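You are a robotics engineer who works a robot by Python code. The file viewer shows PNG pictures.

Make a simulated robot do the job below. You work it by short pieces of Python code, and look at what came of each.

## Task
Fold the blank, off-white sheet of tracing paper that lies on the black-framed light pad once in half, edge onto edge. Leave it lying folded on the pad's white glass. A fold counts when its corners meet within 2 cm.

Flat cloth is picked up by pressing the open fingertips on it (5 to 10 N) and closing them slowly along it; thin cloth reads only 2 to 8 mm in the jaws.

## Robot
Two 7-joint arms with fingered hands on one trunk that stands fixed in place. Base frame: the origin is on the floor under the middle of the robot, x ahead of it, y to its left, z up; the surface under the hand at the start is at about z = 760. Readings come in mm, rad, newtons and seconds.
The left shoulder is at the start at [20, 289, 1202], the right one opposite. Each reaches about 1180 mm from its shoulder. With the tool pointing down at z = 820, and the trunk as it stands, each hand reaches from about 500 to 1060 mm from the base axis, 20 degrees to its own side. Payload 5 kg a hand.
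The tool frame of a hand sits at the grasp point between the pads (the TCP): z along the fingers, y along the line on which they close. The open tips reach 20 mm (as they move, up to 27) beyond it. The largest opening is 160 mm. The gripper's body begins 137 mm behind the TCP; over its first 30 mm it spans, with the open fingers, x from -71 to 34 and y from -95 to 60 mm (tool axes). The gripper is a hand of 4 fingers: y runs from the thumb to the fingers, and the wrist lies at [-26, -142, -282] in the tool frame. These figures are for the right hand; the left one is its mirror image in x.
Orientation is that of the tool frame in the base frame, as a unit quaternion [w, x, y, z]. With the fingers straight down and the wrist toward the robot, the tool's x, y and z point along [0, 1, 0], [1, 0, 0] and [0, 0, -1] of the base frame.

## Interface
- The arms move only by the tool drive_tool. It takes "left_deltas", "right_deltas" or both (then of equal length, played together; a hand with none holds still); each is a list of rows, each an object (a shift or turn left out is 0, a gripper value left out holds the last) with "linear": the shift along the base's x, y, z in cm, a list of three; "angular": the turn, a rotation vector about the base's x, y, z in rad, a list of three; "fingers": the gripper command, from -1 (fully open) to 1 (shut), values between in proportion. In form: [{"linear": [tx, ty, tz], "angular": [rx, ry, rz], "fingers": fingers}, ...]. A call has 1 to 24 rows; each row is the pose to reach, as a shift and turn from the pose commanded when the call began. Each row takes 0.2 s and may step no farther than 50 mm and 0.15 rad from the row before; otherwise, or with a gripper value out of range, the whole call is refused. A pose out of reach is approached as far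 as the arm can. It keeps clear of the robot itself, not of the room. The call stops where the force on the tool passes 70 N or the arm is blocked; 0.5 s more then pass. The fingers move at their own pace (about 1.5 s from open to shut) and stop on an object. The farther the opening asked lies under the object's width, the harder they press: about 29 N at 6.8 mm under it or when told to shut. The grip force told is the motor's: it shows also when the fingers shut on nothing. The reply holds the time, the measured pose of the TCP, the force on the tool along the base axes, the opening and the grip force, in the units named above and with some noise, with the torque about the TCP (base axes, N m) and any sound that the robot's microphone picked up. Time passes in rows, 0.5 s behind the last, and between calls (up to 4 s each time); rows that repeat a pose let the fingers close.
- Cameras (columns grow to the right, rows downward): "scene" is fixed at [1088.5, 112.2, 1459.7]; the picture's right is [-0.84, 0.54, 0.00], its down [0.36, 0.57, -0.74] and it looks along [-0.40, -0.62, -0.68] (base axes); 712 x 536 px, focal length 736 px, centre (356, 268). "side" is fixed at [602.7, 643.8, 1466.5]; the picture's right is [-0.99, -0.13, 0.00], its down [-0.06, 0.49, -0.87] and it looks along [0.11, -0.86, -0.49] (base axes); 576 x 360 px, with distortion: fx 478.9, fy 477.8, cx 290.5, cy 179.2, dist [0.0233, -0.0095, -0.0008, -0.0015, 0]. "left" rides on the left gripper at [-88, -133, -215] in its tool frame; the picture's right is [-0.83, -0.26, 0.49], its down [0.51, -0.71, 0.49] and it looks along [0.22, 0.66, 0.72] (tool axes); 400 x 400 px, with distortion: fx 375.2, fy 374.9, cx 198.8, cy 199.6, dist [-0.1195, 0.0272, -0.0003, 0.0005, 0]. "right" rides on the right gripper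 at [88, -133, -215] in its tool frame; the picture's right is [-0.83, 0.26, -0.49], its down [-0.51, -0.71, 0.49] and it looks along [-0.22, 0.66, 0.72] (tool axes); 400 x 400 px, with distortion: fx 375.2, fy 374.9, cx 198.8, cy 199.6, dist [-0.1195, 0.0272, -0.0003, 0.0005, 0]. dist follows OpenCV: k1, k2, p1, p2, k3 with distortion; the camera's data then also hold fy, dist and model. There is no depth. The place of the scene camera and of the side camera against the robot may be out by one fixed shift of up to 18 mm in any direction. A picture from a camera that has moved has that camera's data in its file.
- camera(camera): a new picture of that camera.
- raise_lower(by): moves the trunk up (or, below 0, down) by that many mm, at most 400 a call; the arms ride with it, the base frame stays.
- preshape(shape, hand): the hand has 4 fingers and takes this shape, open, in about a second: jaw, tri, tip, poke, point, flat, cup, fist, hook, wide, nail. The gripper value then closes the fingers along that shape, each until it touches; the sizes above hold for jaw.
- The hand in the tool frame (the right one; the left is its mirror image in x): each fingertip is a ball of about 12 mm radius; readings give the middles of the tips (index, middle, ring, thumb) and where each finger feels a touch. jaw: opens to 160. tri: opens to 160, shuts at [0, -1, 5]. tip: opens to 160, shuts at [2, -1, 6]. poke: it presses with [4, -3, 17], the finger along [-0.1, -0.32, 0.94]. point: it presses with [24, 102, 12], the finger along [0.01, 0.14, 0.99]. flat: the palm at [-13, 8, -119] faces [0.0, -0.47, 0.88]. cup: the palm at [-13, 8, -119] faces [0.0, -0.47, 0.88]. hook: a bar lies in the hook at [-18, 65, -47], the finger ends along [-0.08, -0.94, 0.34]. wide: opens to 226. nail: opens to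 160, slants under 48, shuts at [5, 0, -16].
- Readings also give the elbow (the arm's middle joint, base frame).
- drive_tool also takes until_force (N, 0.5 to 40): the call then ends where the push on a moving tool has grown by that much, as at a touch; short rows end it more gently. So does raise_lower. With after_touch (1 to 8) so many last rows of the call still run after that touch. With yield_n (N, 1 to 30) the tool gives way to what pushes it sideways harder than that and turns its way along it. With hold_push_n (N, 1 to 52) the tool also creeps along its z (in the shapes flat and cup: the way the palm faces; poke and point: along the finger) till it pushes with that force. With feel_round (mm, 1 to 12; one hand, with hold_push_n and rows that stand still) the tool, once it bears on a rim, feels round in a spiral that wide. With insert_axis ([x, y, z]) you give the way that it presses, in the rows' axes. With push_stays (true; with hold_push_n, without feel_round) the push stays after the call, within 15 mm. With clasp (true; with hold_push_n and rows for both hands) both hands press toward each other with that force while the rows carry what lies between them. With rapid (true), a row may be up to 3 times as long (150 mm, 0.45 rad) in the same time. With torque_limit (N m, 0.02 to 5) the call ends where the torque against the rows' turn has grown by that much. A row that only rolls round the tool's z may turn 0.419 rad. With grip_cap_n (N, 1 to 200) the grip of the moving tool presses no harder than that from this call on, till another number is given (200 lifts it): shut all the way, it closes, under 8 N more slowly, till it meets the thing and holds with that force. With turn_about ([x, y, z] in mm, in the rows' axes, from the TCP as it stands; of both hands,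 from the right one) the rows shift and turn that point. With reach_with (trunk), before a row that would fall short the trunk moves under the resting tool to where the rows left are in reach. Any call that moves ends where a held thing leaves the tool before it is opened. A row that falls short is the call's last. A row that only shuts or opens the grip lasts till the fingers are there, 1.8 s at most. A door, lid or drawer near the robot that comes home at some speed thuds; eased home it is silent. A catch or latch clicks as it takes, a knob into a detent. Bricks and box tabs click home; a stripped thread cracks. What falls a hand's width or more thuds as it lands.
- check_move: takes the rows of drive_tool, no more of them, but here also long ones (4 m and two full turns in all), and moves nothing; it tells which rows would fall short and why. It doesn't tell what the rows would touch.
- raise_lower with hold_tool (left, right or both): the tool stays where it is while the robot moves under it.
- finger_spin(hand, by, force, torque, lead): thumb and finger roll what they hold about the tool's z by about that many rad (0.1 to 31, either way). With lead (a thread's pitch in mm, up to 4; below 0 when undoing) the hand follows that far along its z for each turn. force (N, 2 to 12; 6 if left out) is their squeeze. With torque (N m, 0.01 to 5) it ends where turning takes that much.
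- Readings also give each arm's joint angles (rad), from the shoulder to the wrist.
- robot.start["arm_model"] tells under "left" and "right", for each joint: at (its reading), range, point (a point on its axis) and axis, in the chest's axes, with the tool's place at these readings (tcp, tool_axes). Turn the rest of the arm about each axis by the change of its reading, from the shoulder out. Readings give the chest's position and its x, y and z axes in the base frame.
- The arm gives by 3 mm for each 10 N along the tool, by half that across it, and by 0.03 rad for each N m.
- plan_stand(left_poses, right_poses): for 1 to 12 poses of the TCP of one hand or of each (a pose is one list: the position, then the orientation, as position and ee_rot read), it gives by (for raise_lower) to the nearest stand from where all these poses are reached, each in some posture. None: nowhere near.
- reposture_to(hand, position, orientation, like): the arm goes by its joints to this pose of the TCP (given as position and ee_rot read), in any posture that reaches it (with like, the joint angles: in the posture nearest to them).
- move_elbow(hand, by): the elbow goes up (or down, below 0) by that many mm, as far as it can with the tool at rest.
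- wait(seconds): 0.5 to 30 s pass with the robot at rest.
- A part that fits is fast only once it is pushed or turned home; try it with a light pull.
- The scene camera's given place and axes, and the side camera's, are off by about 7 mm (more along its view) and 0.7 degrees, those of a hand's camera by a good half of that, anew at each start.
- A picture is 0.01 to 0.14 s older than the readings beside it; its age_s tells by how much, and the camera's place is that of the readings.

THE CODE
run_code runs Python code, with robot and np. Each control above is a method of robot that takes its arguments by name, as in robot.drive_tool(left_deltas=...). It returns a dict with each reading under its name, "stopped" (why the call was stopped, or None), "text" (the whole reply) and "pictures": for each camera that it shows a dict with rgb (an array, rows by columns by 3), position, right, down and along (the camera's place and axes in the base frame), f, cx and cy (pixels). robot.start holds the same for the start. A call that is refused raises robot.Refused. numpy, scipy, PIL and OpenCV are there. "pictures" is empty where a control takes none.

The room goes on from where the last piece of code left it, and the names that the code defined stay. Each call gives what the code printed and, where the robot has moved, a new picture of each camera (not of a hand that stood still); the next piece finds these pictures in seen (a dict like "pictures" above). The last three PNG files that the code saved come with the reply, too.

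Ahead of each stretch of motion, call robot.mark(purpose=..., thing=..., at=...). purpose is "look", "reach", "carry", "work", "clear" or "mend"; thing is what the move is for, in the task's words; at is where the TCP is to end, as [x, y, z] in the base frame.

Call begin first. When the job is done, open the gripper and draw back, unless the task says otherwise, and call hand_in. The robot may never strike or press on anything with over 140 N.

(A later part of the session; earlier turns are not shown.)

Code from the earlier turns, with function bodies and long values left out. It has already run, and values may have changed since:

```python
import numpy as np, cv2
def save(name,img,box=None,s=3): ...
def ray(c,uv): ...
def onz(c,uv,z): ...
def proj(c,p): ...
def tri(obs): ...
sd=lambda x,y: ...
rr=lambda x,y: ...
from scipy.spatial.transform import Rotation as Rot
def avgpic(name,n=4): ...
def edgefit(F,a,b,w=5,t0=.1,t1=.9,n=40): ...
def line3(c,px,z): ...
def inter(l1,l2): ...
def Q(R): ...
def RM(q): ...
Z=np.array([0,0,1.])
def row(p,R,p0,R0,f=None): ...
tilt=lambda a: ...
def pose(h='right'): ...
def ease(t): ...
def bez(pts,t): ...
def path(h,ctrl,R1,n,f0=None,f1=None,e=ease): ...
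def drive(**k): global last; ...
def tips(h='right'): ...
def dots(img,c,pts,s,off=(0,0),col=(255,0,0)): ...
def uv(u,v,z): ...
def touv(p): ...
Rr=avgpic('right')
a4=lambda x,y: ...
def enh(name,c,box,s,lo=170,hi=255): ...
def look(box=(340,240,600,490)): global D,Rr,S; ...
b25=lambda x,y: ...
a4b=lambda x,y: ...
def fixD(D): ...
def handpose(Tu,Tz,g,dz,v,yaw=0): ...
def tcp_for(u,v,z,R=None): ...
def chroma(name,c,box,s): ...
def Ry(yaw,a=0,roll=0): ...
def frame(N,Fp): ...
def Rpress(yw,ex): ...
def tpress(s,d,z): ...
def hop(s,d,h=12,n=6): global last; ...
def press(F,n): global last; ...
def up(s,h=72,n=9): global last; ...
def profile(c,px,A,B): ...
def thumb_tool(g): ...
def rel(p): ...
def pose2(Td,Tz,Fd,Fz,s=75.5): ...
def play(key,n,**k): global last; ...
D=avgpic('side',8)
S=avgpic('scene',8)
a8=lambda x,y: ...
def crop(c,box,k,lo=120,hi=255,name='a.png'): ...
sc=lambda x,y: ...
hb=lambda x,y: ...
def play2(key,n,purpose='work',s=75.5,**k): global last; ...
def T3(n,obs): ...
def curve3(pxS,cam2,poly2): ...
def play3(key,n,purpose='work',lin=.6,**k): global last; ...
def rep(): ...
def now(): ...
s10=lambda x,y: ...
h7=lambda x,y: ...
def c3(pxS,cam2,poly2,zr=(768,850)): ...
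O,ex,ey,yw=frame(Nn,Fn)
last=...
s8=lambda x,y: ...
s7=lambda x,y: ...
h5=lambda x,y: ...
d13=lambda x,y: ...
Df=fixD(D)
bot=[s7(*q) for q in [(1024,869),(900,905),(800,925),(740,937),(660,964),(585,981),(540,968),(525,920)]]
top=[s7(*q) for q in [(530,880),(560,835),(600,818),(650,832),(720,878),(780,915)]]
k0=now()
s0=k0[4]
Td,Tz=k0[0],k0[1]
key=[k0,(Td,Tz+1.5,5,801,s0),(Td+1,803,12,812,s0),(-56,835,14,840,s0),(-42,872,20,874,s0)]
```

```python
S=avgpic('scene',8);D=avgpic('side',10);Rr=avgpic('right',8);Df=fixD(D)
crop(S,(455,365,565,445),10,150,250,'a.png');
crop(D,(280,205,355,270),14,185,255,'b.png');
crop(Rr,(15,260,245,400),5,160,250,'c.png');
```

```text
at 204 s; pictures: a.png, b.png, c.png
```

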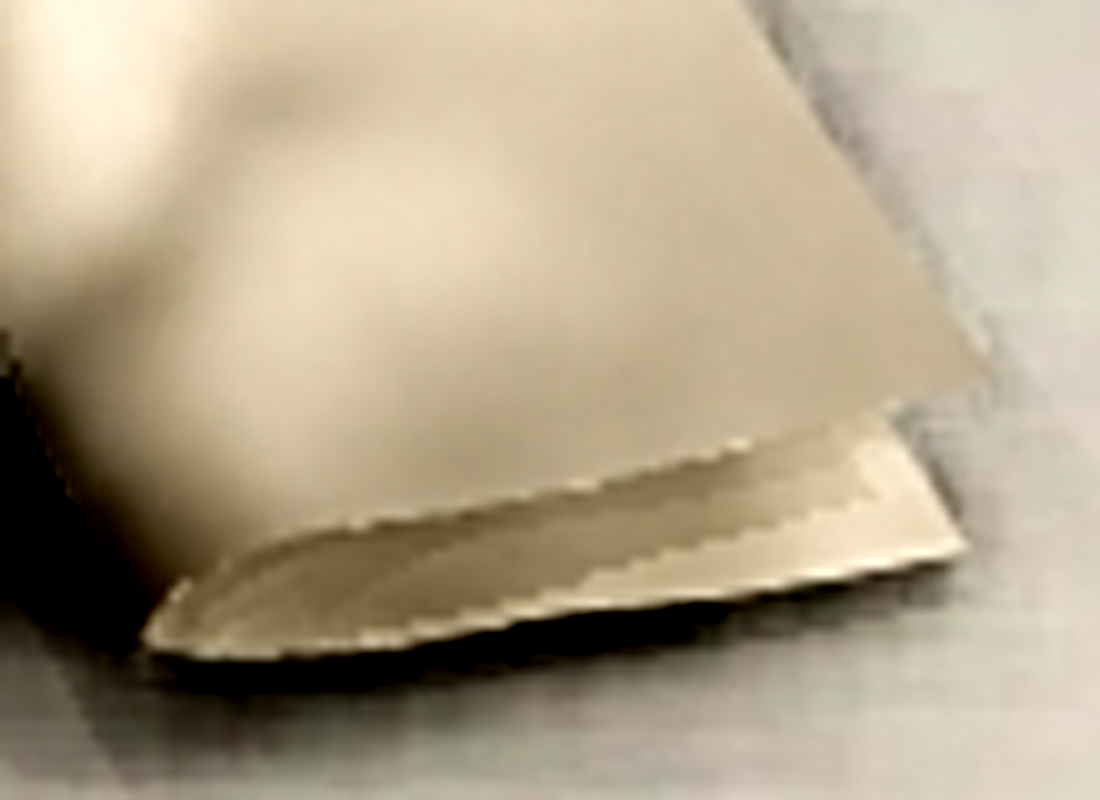

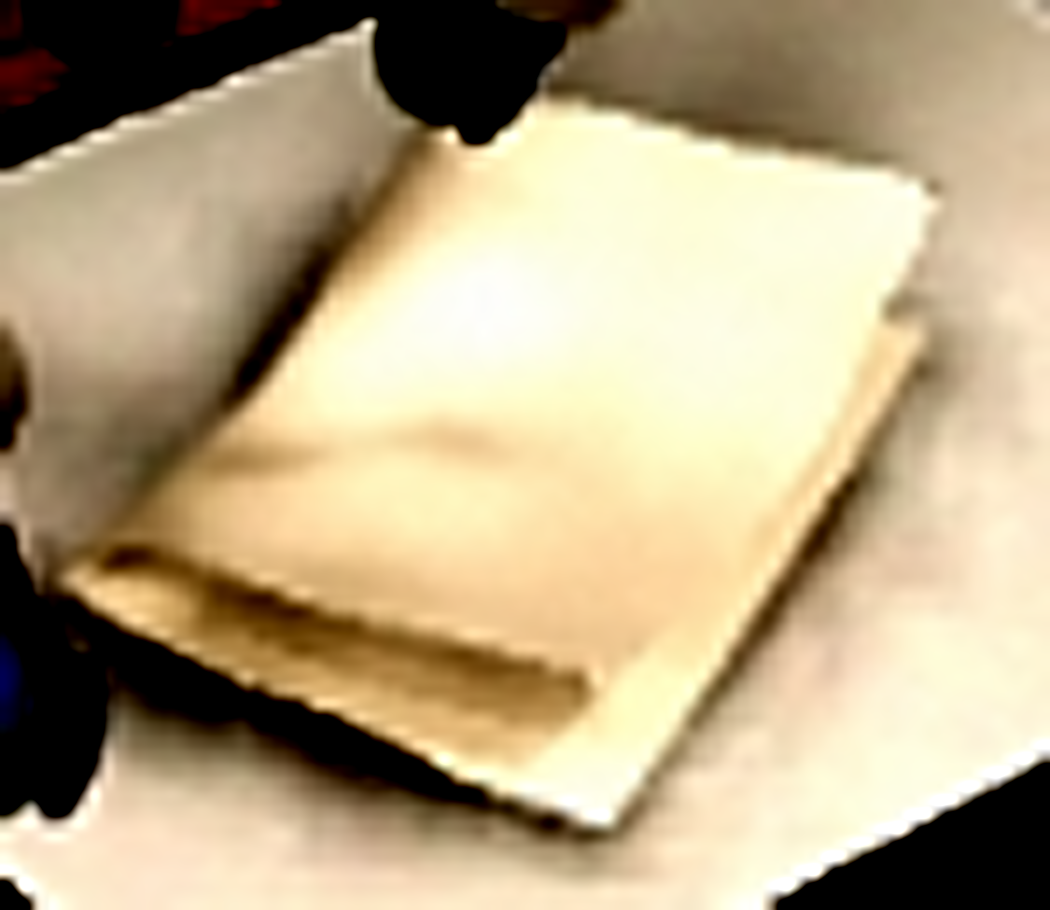

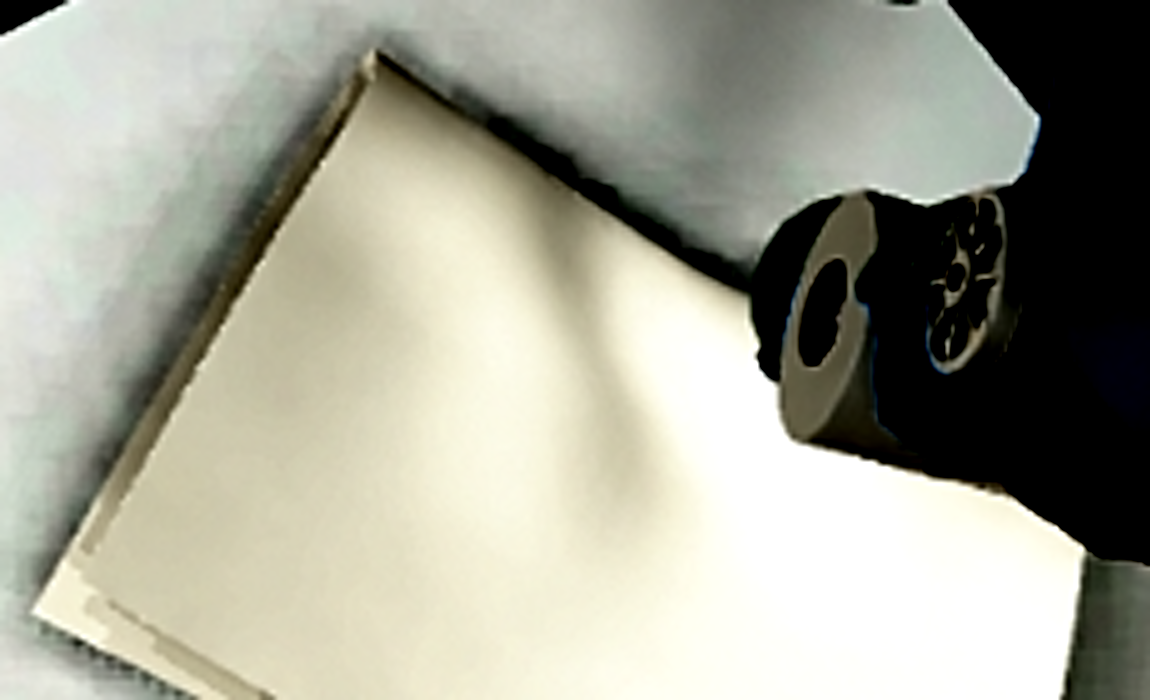

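```python
s10=lambda x,y:(455+(x+.5)/10-.5,365+(y+.5)/10-.5)
d14=lambda x,y:(280+(x+.5)/14-.5,205+(y+.5)/14-.5)
h5=lambda x,y:(15+(x+.5)/5-.5,260+(y+.5)/5-.5)
fN=T3('foldN',[(S,s10(142,640)),(Rr,h5(376,48)),(Df,d14(55,580))])
tN=T3('topN',[(S,s10(995,372)),(Rr,h5(78,578)),(Df,d14(635,685))])
bN=T3('botN',[(S,s10(968,549)),(Rr,h5(30,613)),(Df,d14(607,835))])
print(np.linalg.norm(tN-bN))
for z in (790,800,810):print('topF',rel(onz(Df,d14(945,195),z)))
for z in (773,780,785):print('botF',rel(onz(Df,d14(932,330),z)))
bot=[s10(*q) for q in [(142,640),(200,658),(280,658),(400,645),(550,618),(700,599),(850,573),(968,549)]]
top=[s10(*q) for q in [(142,640),(185,585),(260,545),(350,527),(470,509),(600,483),(750,442),(900,402),(995,372)]]
print(profile(S,top,fN,tN).T);print(profile(S,bot,fN,bN).T)
print(c3([a4(517,755),a4(478,690),a4(450,630),a4(430,560),a4(412,510),a4(395,475)],Rr,[h5(376,48),h5(480,124),h5(580,195),h5(680,260),h5(750,293),h5(1000,490),h5(1085,550)],(770,815)))
```

```text
foldN [  2.7   3.2 792.6] [0.8 0.8 0.7]
topN [-96.   -3.  805.4] [0.7 2.7 2.4]
botN [-95.4  -6.2 777.4] [1.4 1.9 1.3]
28.201207596818726
topF [[-101.3  168.6  790. ]]
topF [[-104.8  154.1  800. ]]
topF [[-108.3  139.6  810. ]]
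botF [[-104.9  150.9  773. ]]
botF [[-107.2  141.2  780. ]]
botF [[-108.9  134.3  785. ]]
[[  0.9   4.9  13.   23.4  37.6  52.9  70.4  88.   99.1]
 [792.2 800.8 805.1 804.7 803.  802.3 803.6 804.8 806.4]]
[[  0.9   8.1  17.7  32.   49.6  67.7  85.7  99.8]
 [792.3 786.6 783.6 781.5 780.9 778.8 778.1 778.2]]
[[  2.    2.7 793.2]
 [  0.8  29.4 787.5]
 [ -1.6  53.3 784. ]
 [ -5.3  76.5 786.7]
 [ -8.5  96.5 785.2]
 [-10.8 113.8 781. ]]
at 204 s; pictures: none, as the robot has not moved
```

```python
Nn=touv(O+4.6*ex-3*ey)[:2];Fn=touv(O-5*ex+148*ey)[:2]
O,ex,ey,yw=frame(Nn,Fn);print(Nn,Fn,yw)
ROLL=4.5
def pose2(Td,Tz,Fd,Fz,s=75.5):
    d=np.hypot(Fd-Td,Fz-Tz);g=d-25.5
    a=np.degrees(np.arctan2(Fz-Tz,Fd-Td)+np.arctan2(1.7,d))
    R=Rot.from_rotvec(ex*np.radians(ROLL)).as_matrix()@Ry(yw+90-2,a,0)
    return O+ex*Td+ey*s+Z*Tz-R@np.array([0,-(g/2+13),4.7]),R,g
key=[now(),(-55,852,-12,851,40),(-62,829,-23.5,826,23),(-63,809,-24.5,806,22),(-63,793,-24.5,790,22)]
play3(key,15)
p0,R0=pose()
robot.mark(purpose='work',thing='fold of the tracing paper',at=(p0-3*Z).tolist())
last=robot.drive_tool(right_deltas=[{'linear':[0,0,-.1]}]+[{'linear':[0,0,-.2]}]*3,hold_push_n=3);rep()
look()
```

```text
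[369.3 671.1] [234.7 740.1] -152.8323891400491
None 207.7 [0.2, 0.4, -0.4] [-0.05, 0.0, -0.02] 13.9 0.1 None
[[-22.9  11.2 791.6]
 [-25.   41.8 789.8]
 [-24.4  72.4 793.2]
 [-62.7  21.9 795.1]]
None 208.8 [-0.2, 0.2, 3.7] [-0.12, -0.01, -0.01] 14.0 0.0 None
[[-22.7  10.4 787.8]
 [-25.1  41.  786.5]
 [-25.8  71.4 789.6]
 [-62.5  21.1 791.1]]
at 209 s; pictures: scene, right, side, a.png, b.png, c.png
```

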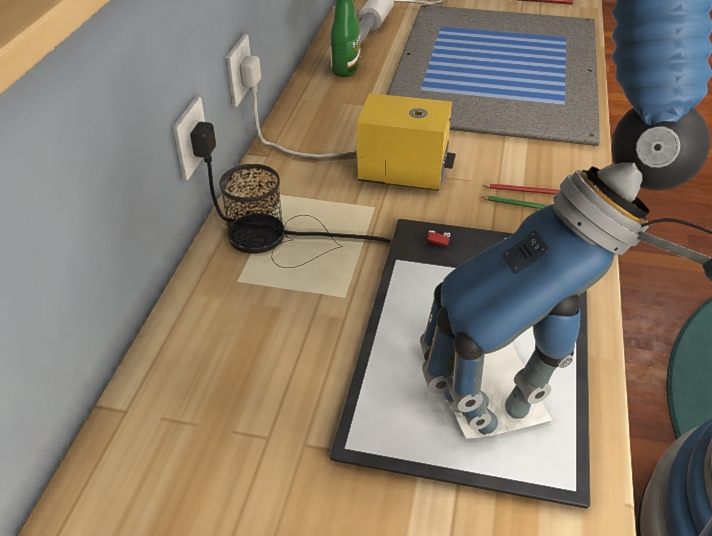

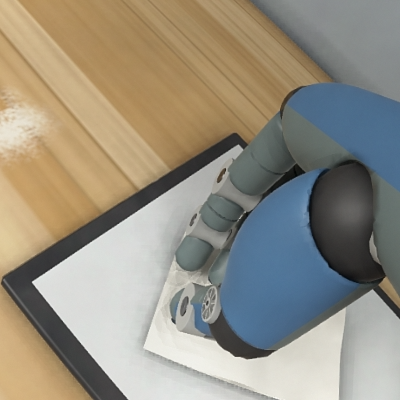

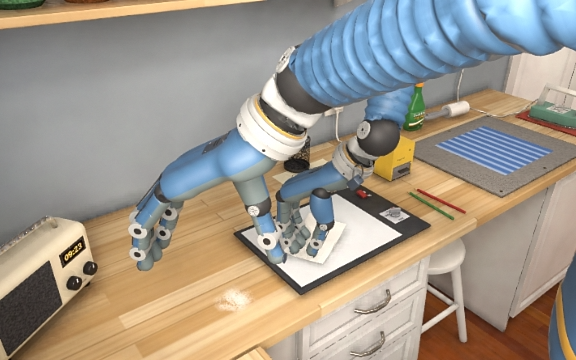

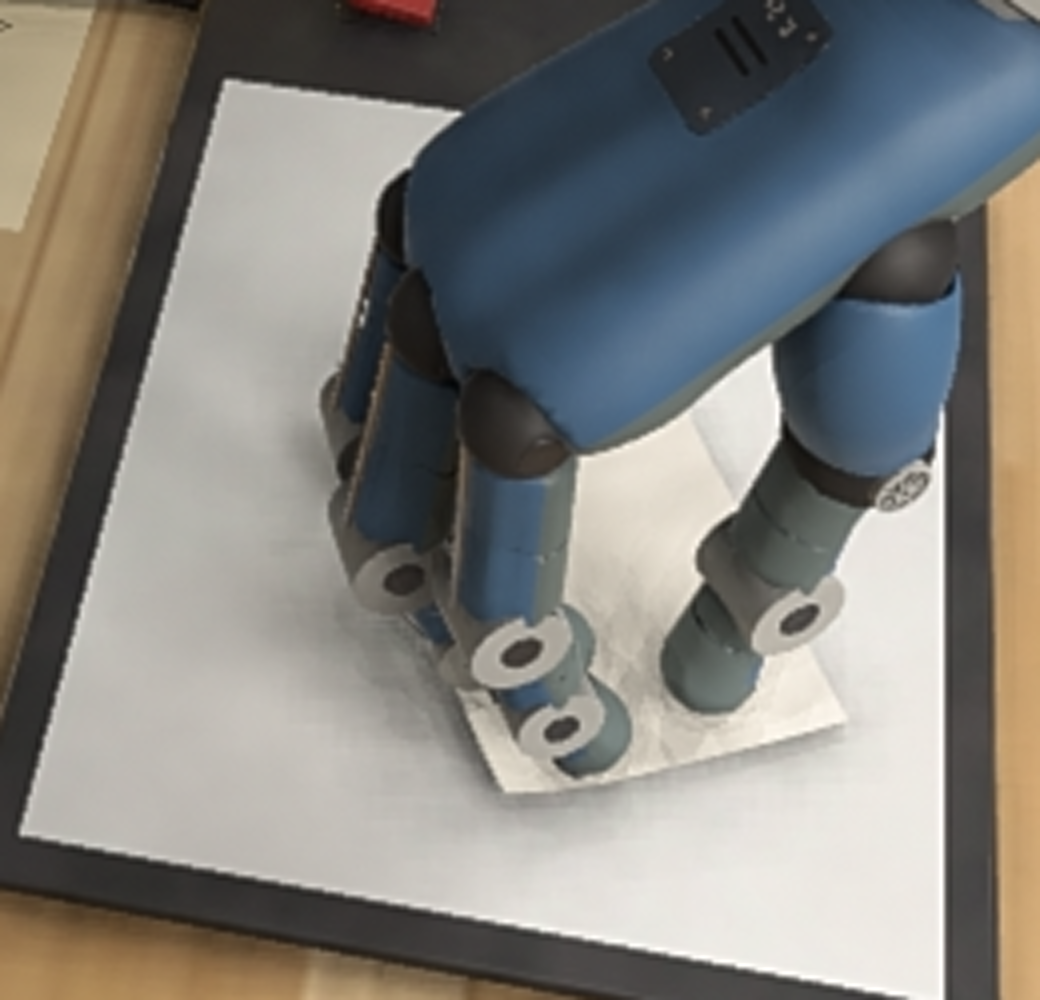

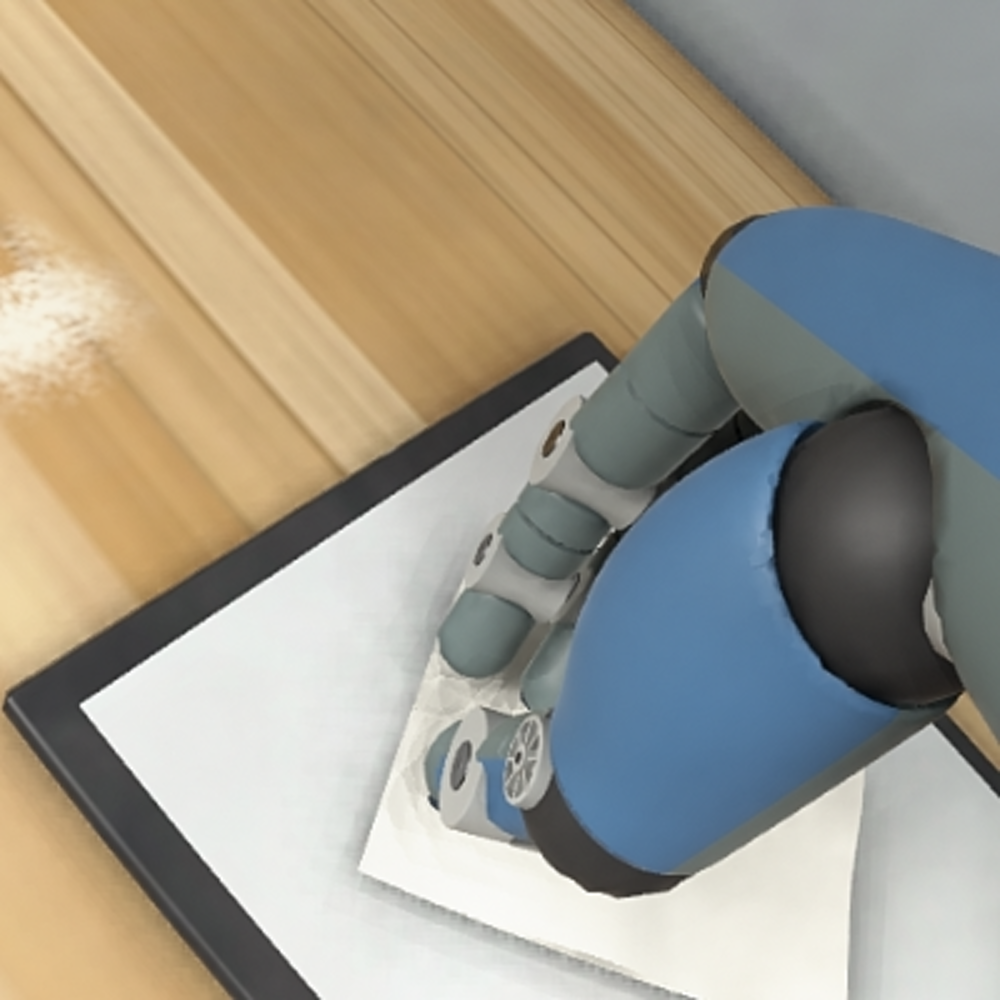

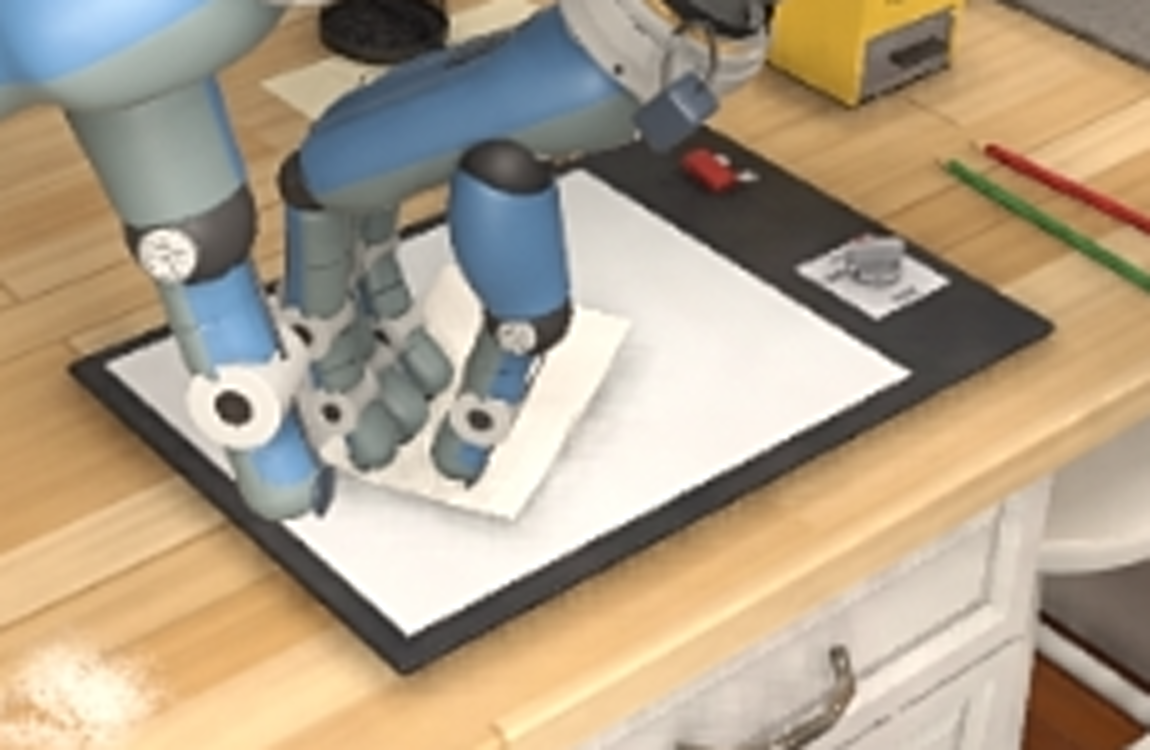

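```python
key=[now(),(-63,812,-24.5,808,21),(-61,838,-23,835,32),(-60,850,-22,847,62),(-61,846,-23,843,92)]
play3(key,11)
look()
```

```text
None 211.7 [0.2, 0.6, -0.7] [0.0, 0.0, 0.0] 13.9 0.0 None
[[-20.8  82.  843.2]
 [-22.8 112.4 839.5]
 [-24.  143.  844.1]
 [-60.7  92.6 846.2]]
at 212 s; pictures: scene, right, side, a.png, b.png, c.png
```

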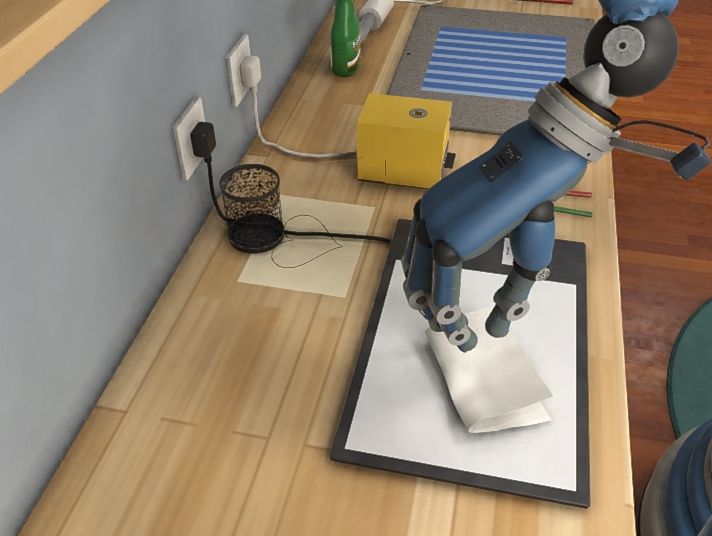

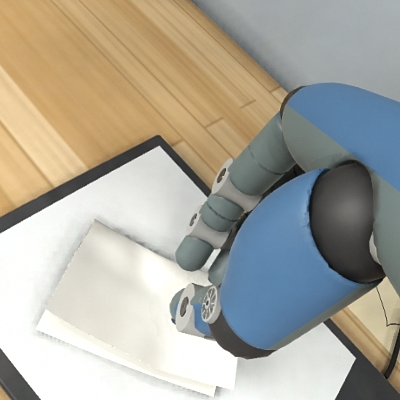

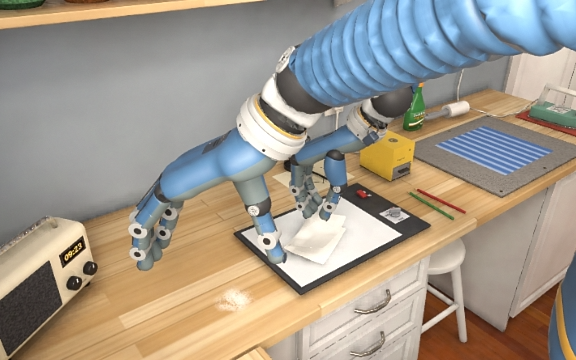

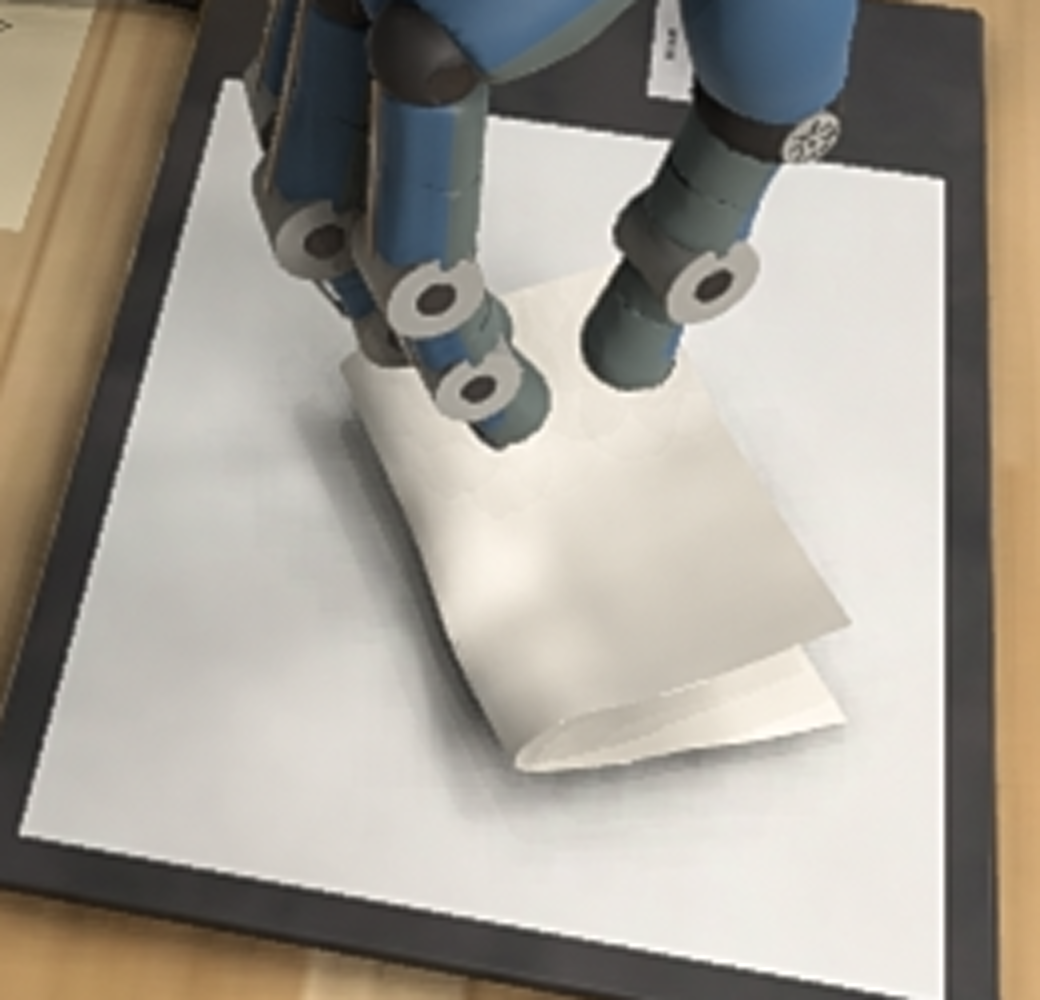

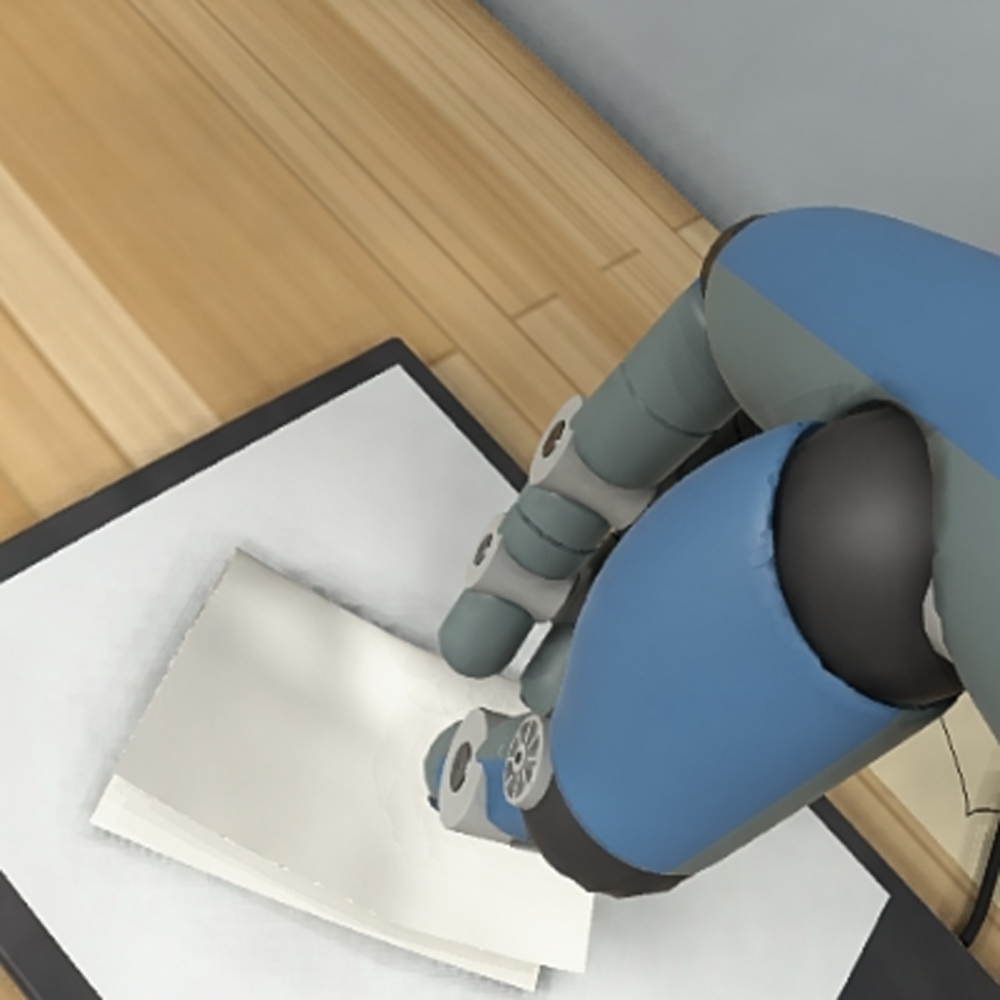

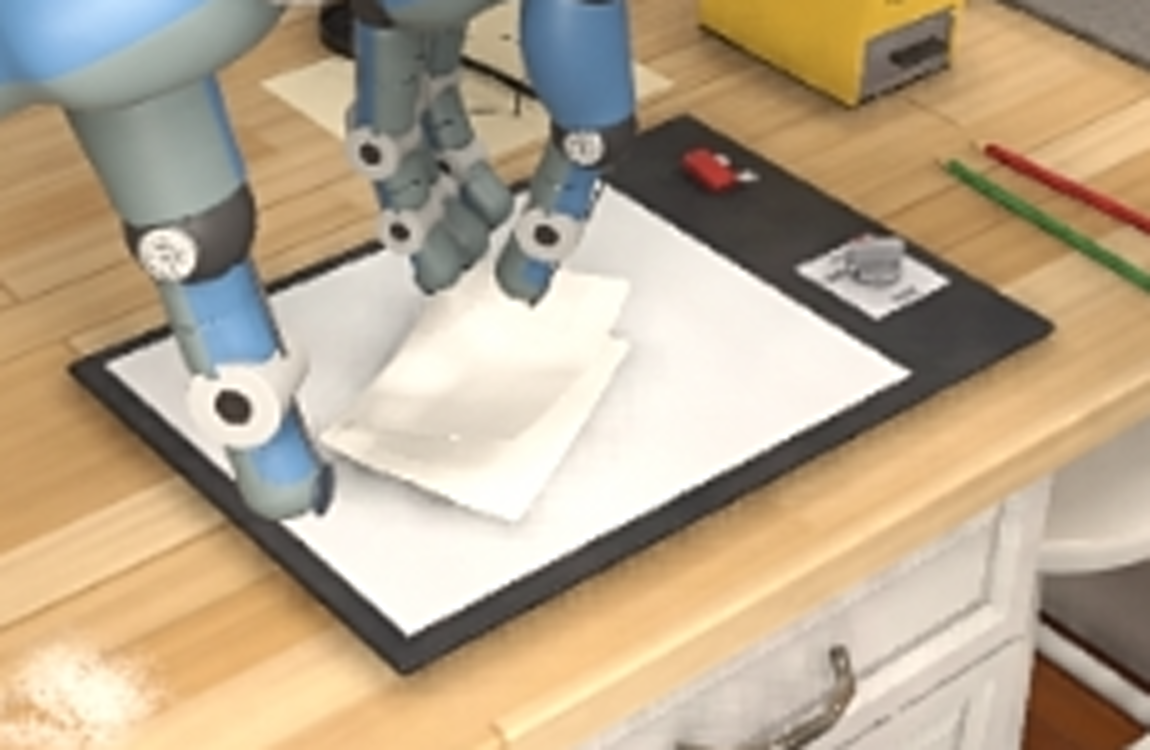

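```python
S=avgpic('scene',8);D=avgpic('side',10);Rr=avgpic('right',8);Df=fixD(D)
crop(S,(455,365,565,445),10,150,250,'a.png');
crop(D,(280,205,355,270),14,185,255,'b.png');
crop(Rr,(25,210,255,400),5,160,255,'c.png');
```

```text
at 212 s; pictures: a.png, b.png, c.png
```

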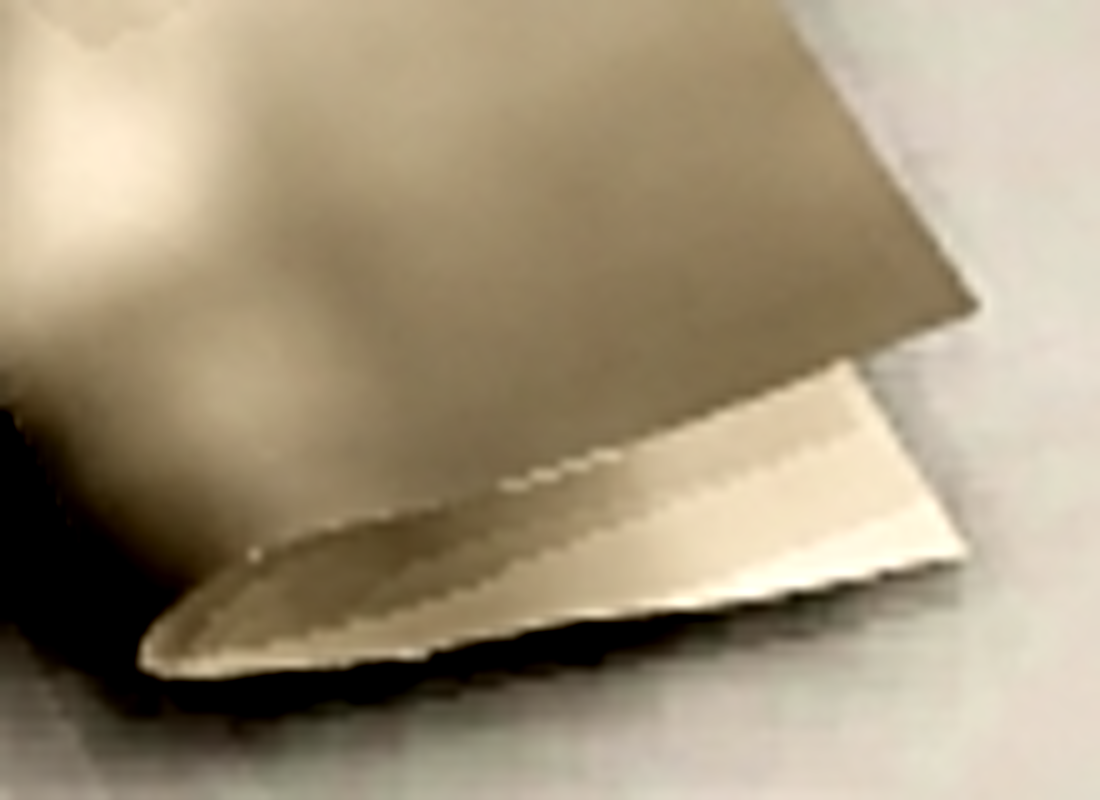

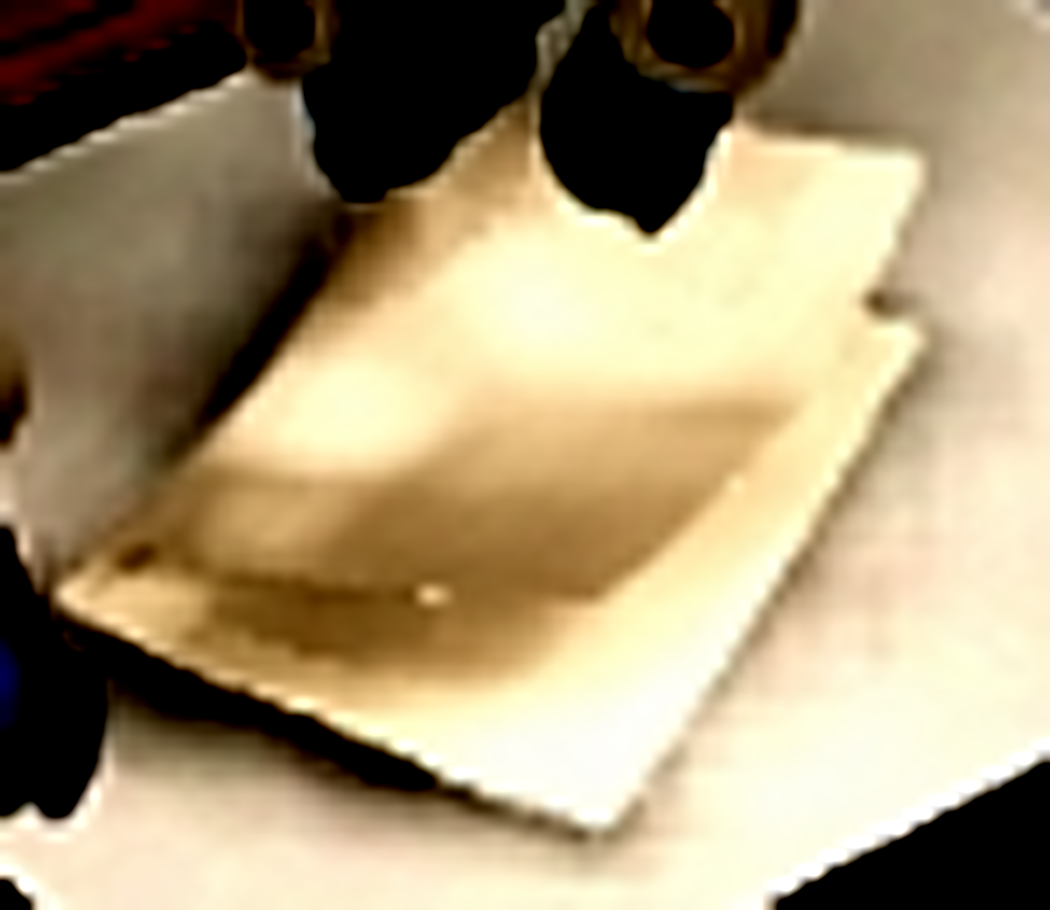

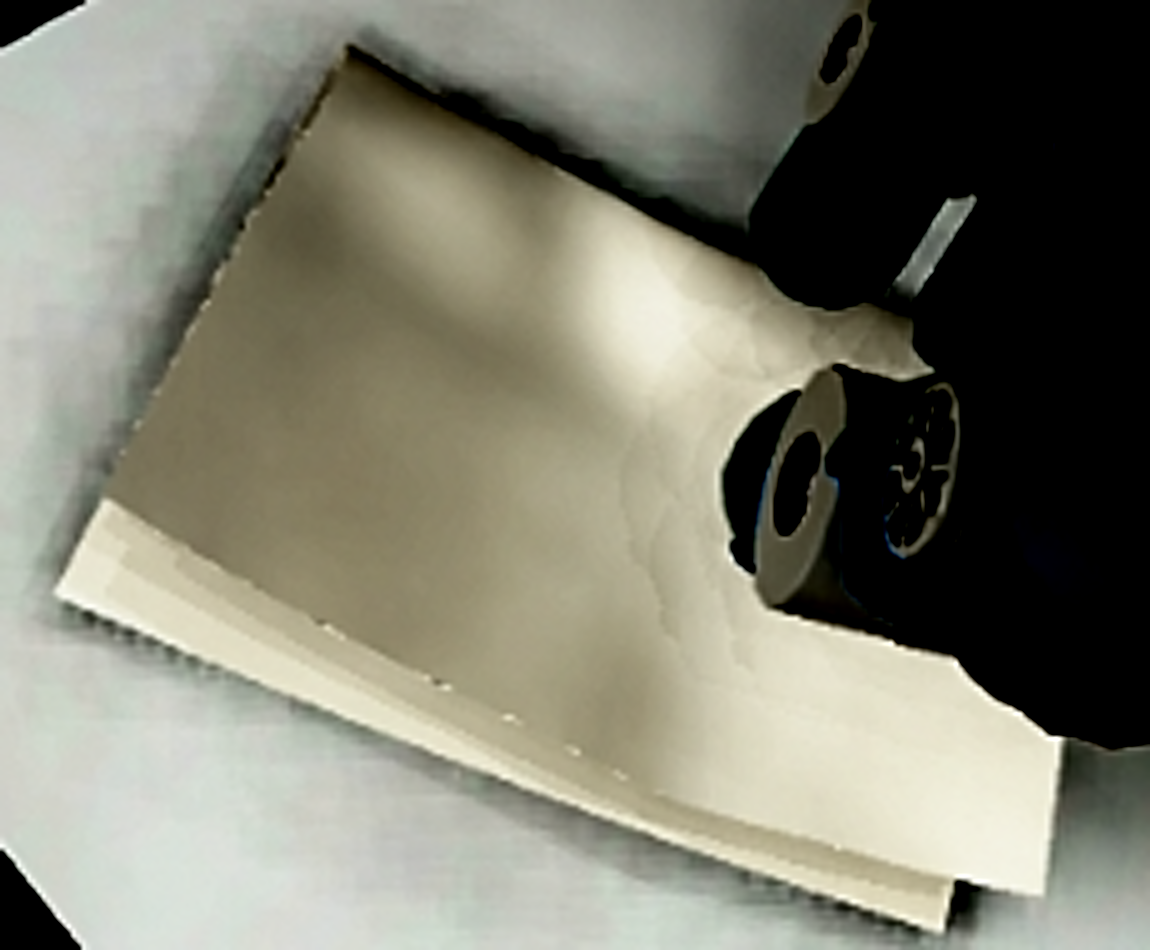

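```python
h5=lambda x,y:(25+(x+.5)/5-.5,210+(y+.5)/5-.5)
fN=T3('foldN',[(S,s10(137,662)),(Rr,h5(348,43)),(Df,d14(50,600))])
tN=T3('topN',[(S,s10(982,305)),(Rr,h5(102,497)),(Df,d14(605,600))])
bN=T3('botN',[(S,s10(968,553)),(Rr,h5(55,597)),(Df,d14(600,836))])
tF=T3('topF',[(Rr,h5(1045,897)),(Df,d14(928,152))])
bF=T3('botF',[(Rr,h5(945,935)),(Df,d14(932,333))])
print(np.linalg.norm(tN-bN),np.linalg.norm(tF-bF))
bot=[s10(*q) for q in [(137,662),(190,679),(280,675),(400,660),(550,628),(700,606),(850,576),(968,553)]]
top=[s10(*q) for q in [(137,662),(180,598),(255,553),(350,524),(470,494),(600,458),(750,398),(880,347),(982,305)]]
print(profile(S,top,fN,tN).T);print(profile(S,bot,fN,bN).T)
print(c3([a4(515,766),a4(478,700),a4(450,632),a4(425,560),a4(400,500),a4(370,435)],Rr,[h5(348,43),h5(450,103),h5(560,167),h5(660,225),h5(760,268),h5(912,322)],(770,815)))
print('far tip',[rel(onz(S,a4(342,372),z)) for z in (785,795,805)])
```

```text
foldN [ -1.1   5.1 789.5] [0.7 0.4 0.8]
topN [-96.1   6.1 819.9] [0.2 1.2 1.1]
botN [-100.     3.1  776.7] [1.6 1.2 1.4]
topF [-98.9 147.8 819.1] [1.5 1.5]
botF [-100.   152.1  778.5] [2.1 2.1]
43.42371517838885 40.86215174575096
[[  0.5   4.3  12.3  23.1  37.   52.1  69.   83.6  95.1]
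 [790.1 800.4 805.5 806.8 807.1 808.1 812.8 816.6 820. ]]
[[  0.4   7.2  17.9  32.2  49.9  68.   86.  100.3]
 [790.2 784.7 781.9 779.9 780.  778.1 777.8 777.4]]
[[ -1.7   4.9 789.8]
 [ -1.2  30.8 785.5]
 [ -2.7  56.5 783.2]
 [ -4.3  82.  784.5]
 [ -3.9 103.3 787. ]
 [ -0.8 123.  795.2]]
far tip [array([[ -4.6, 158. , 785. ]]), array([[ -1. , 149.5, 795. ]]), array([[  2.6, 140.9, 805. ]])]
at 212 s; pictures: none, as the robot has not moved
```

```python
ROLL=0.8
key=[now(),(-54,838,-6,836,78),(-50,822,1,818,71),(-49.5,805,1.5,802,70),(-49.5,790.5,1.5,789,70)]
play3(key,13,grip_cap_n=4)
look()
crop(S,(430,350,570,445),8,140,250,'a.png');
```

```text
None 214.8 [0.9, -0.4, 1.0] [-0.04, 0.02, -0.03] 26.0 0.2 None
[[  0.3  60.7 789.7]
 [ -0.9  90.6 790. ]
 [ -2.3 121.7 795.7]
 [-52.6  71.9 792.4]]
at 215 s; pictures: scene, right, side, b.png, c.png, a.png
```

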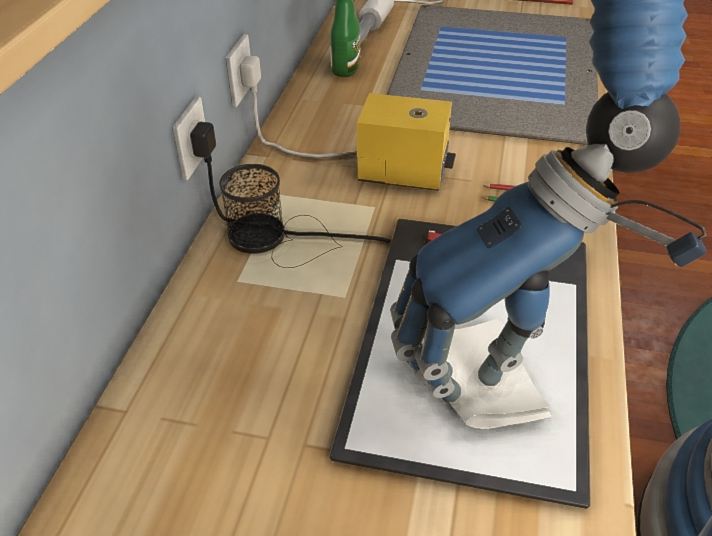

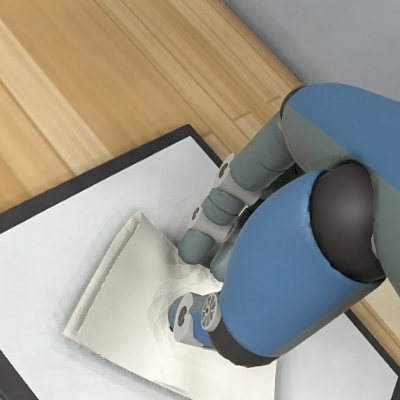

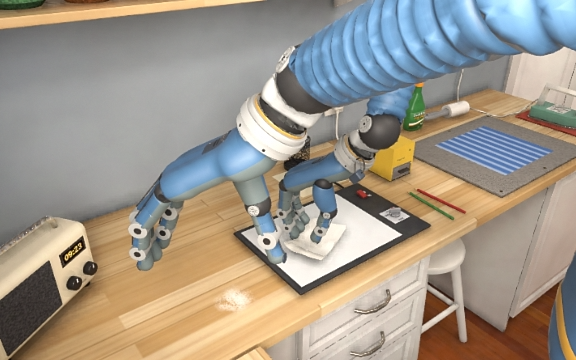

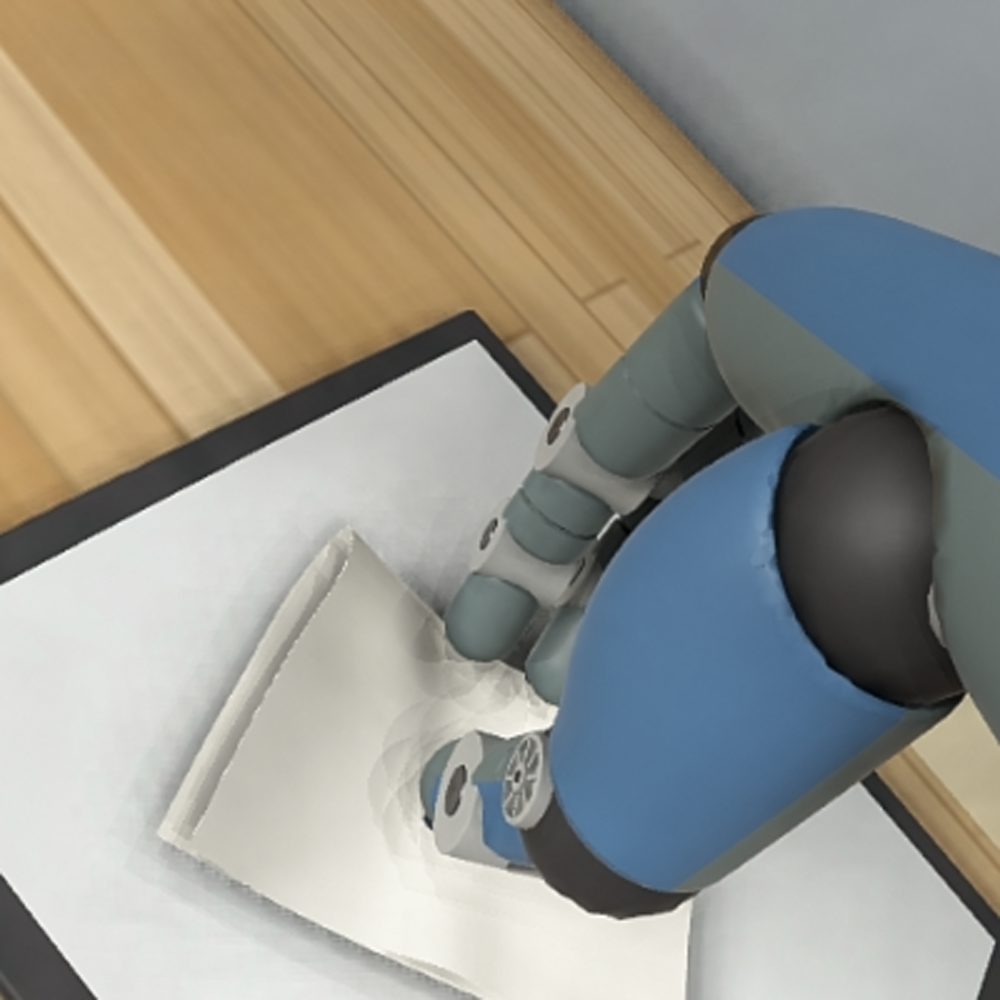

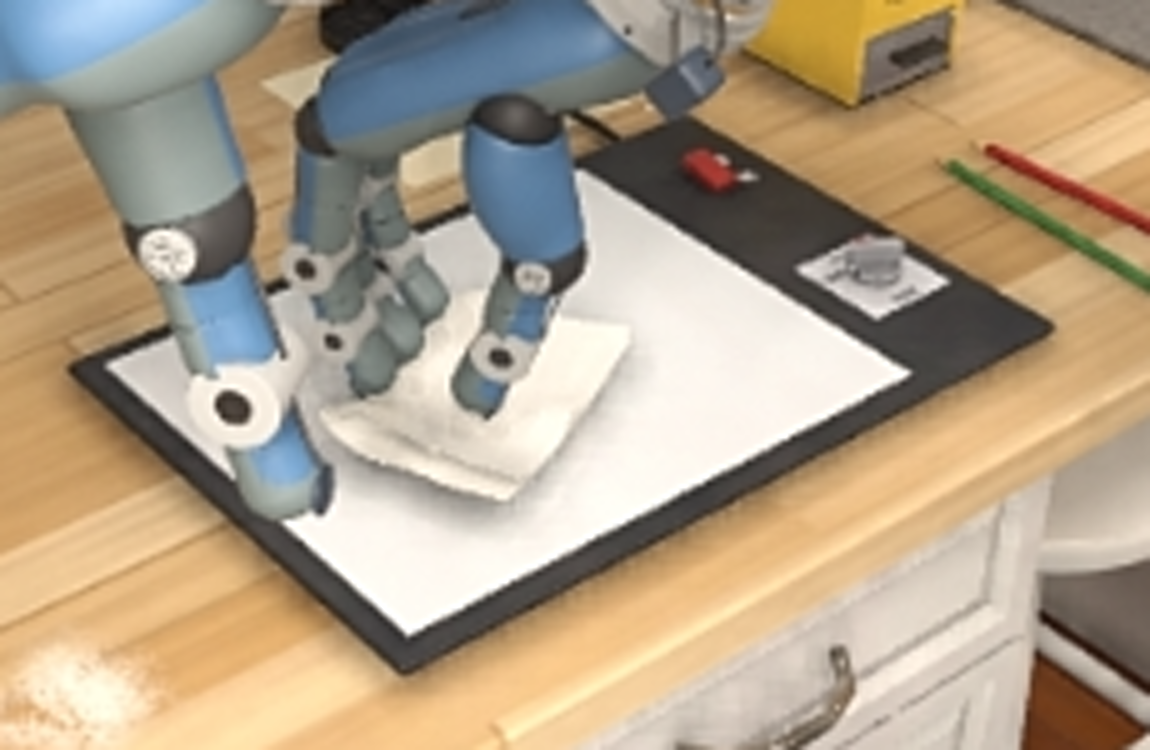

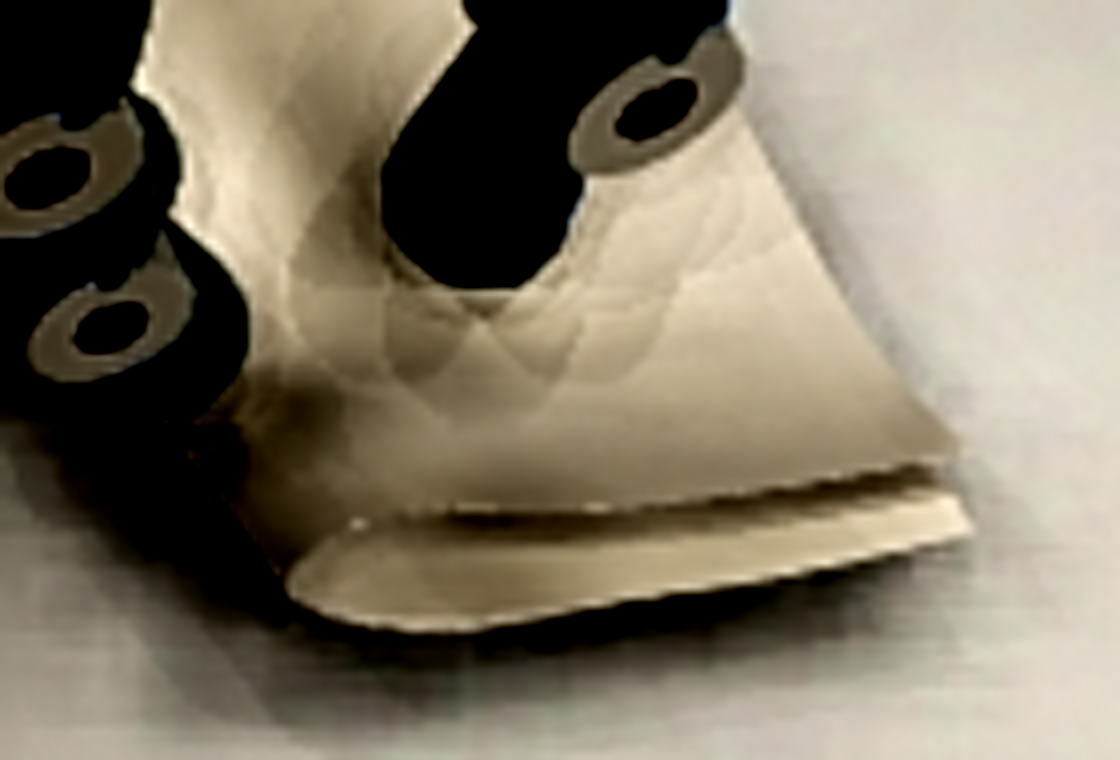

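```python
k0=now();print(k0);s0=k0[4]
key=[k0,(k0[0]+3.5,k0[1]-1,k0[2]+.5,k0[3]-.5,s0),(k0[0]+8,k0[1]-1.8,k0[2]+1,k0[3]-1.2,s0)]
play3(key,6,grip_cap_n=4)
look()
crop(S,(430,330,570,445),8,140,250,'a.png');
```

```text
(np.float64(-52.6180472447625), np.float64(792.4113743516855), np.float64(-0.2586735245123336), np.float64(789.8621053015604), np.float64(69.63559553780819))
None 216.5 [-0.3, -1.6, 1.2] [-0.06, -0.01, 0.02] 17.5 1.8 None
[[ -1.   59.2 788.6]
 [ -0.5  89.9 788.5]
 [ -5.5 118.  794. ]
 [-43.9  68.  789.1]]
at 217 s; pictures: scene, right, side, b.png, c.png, a.png
```

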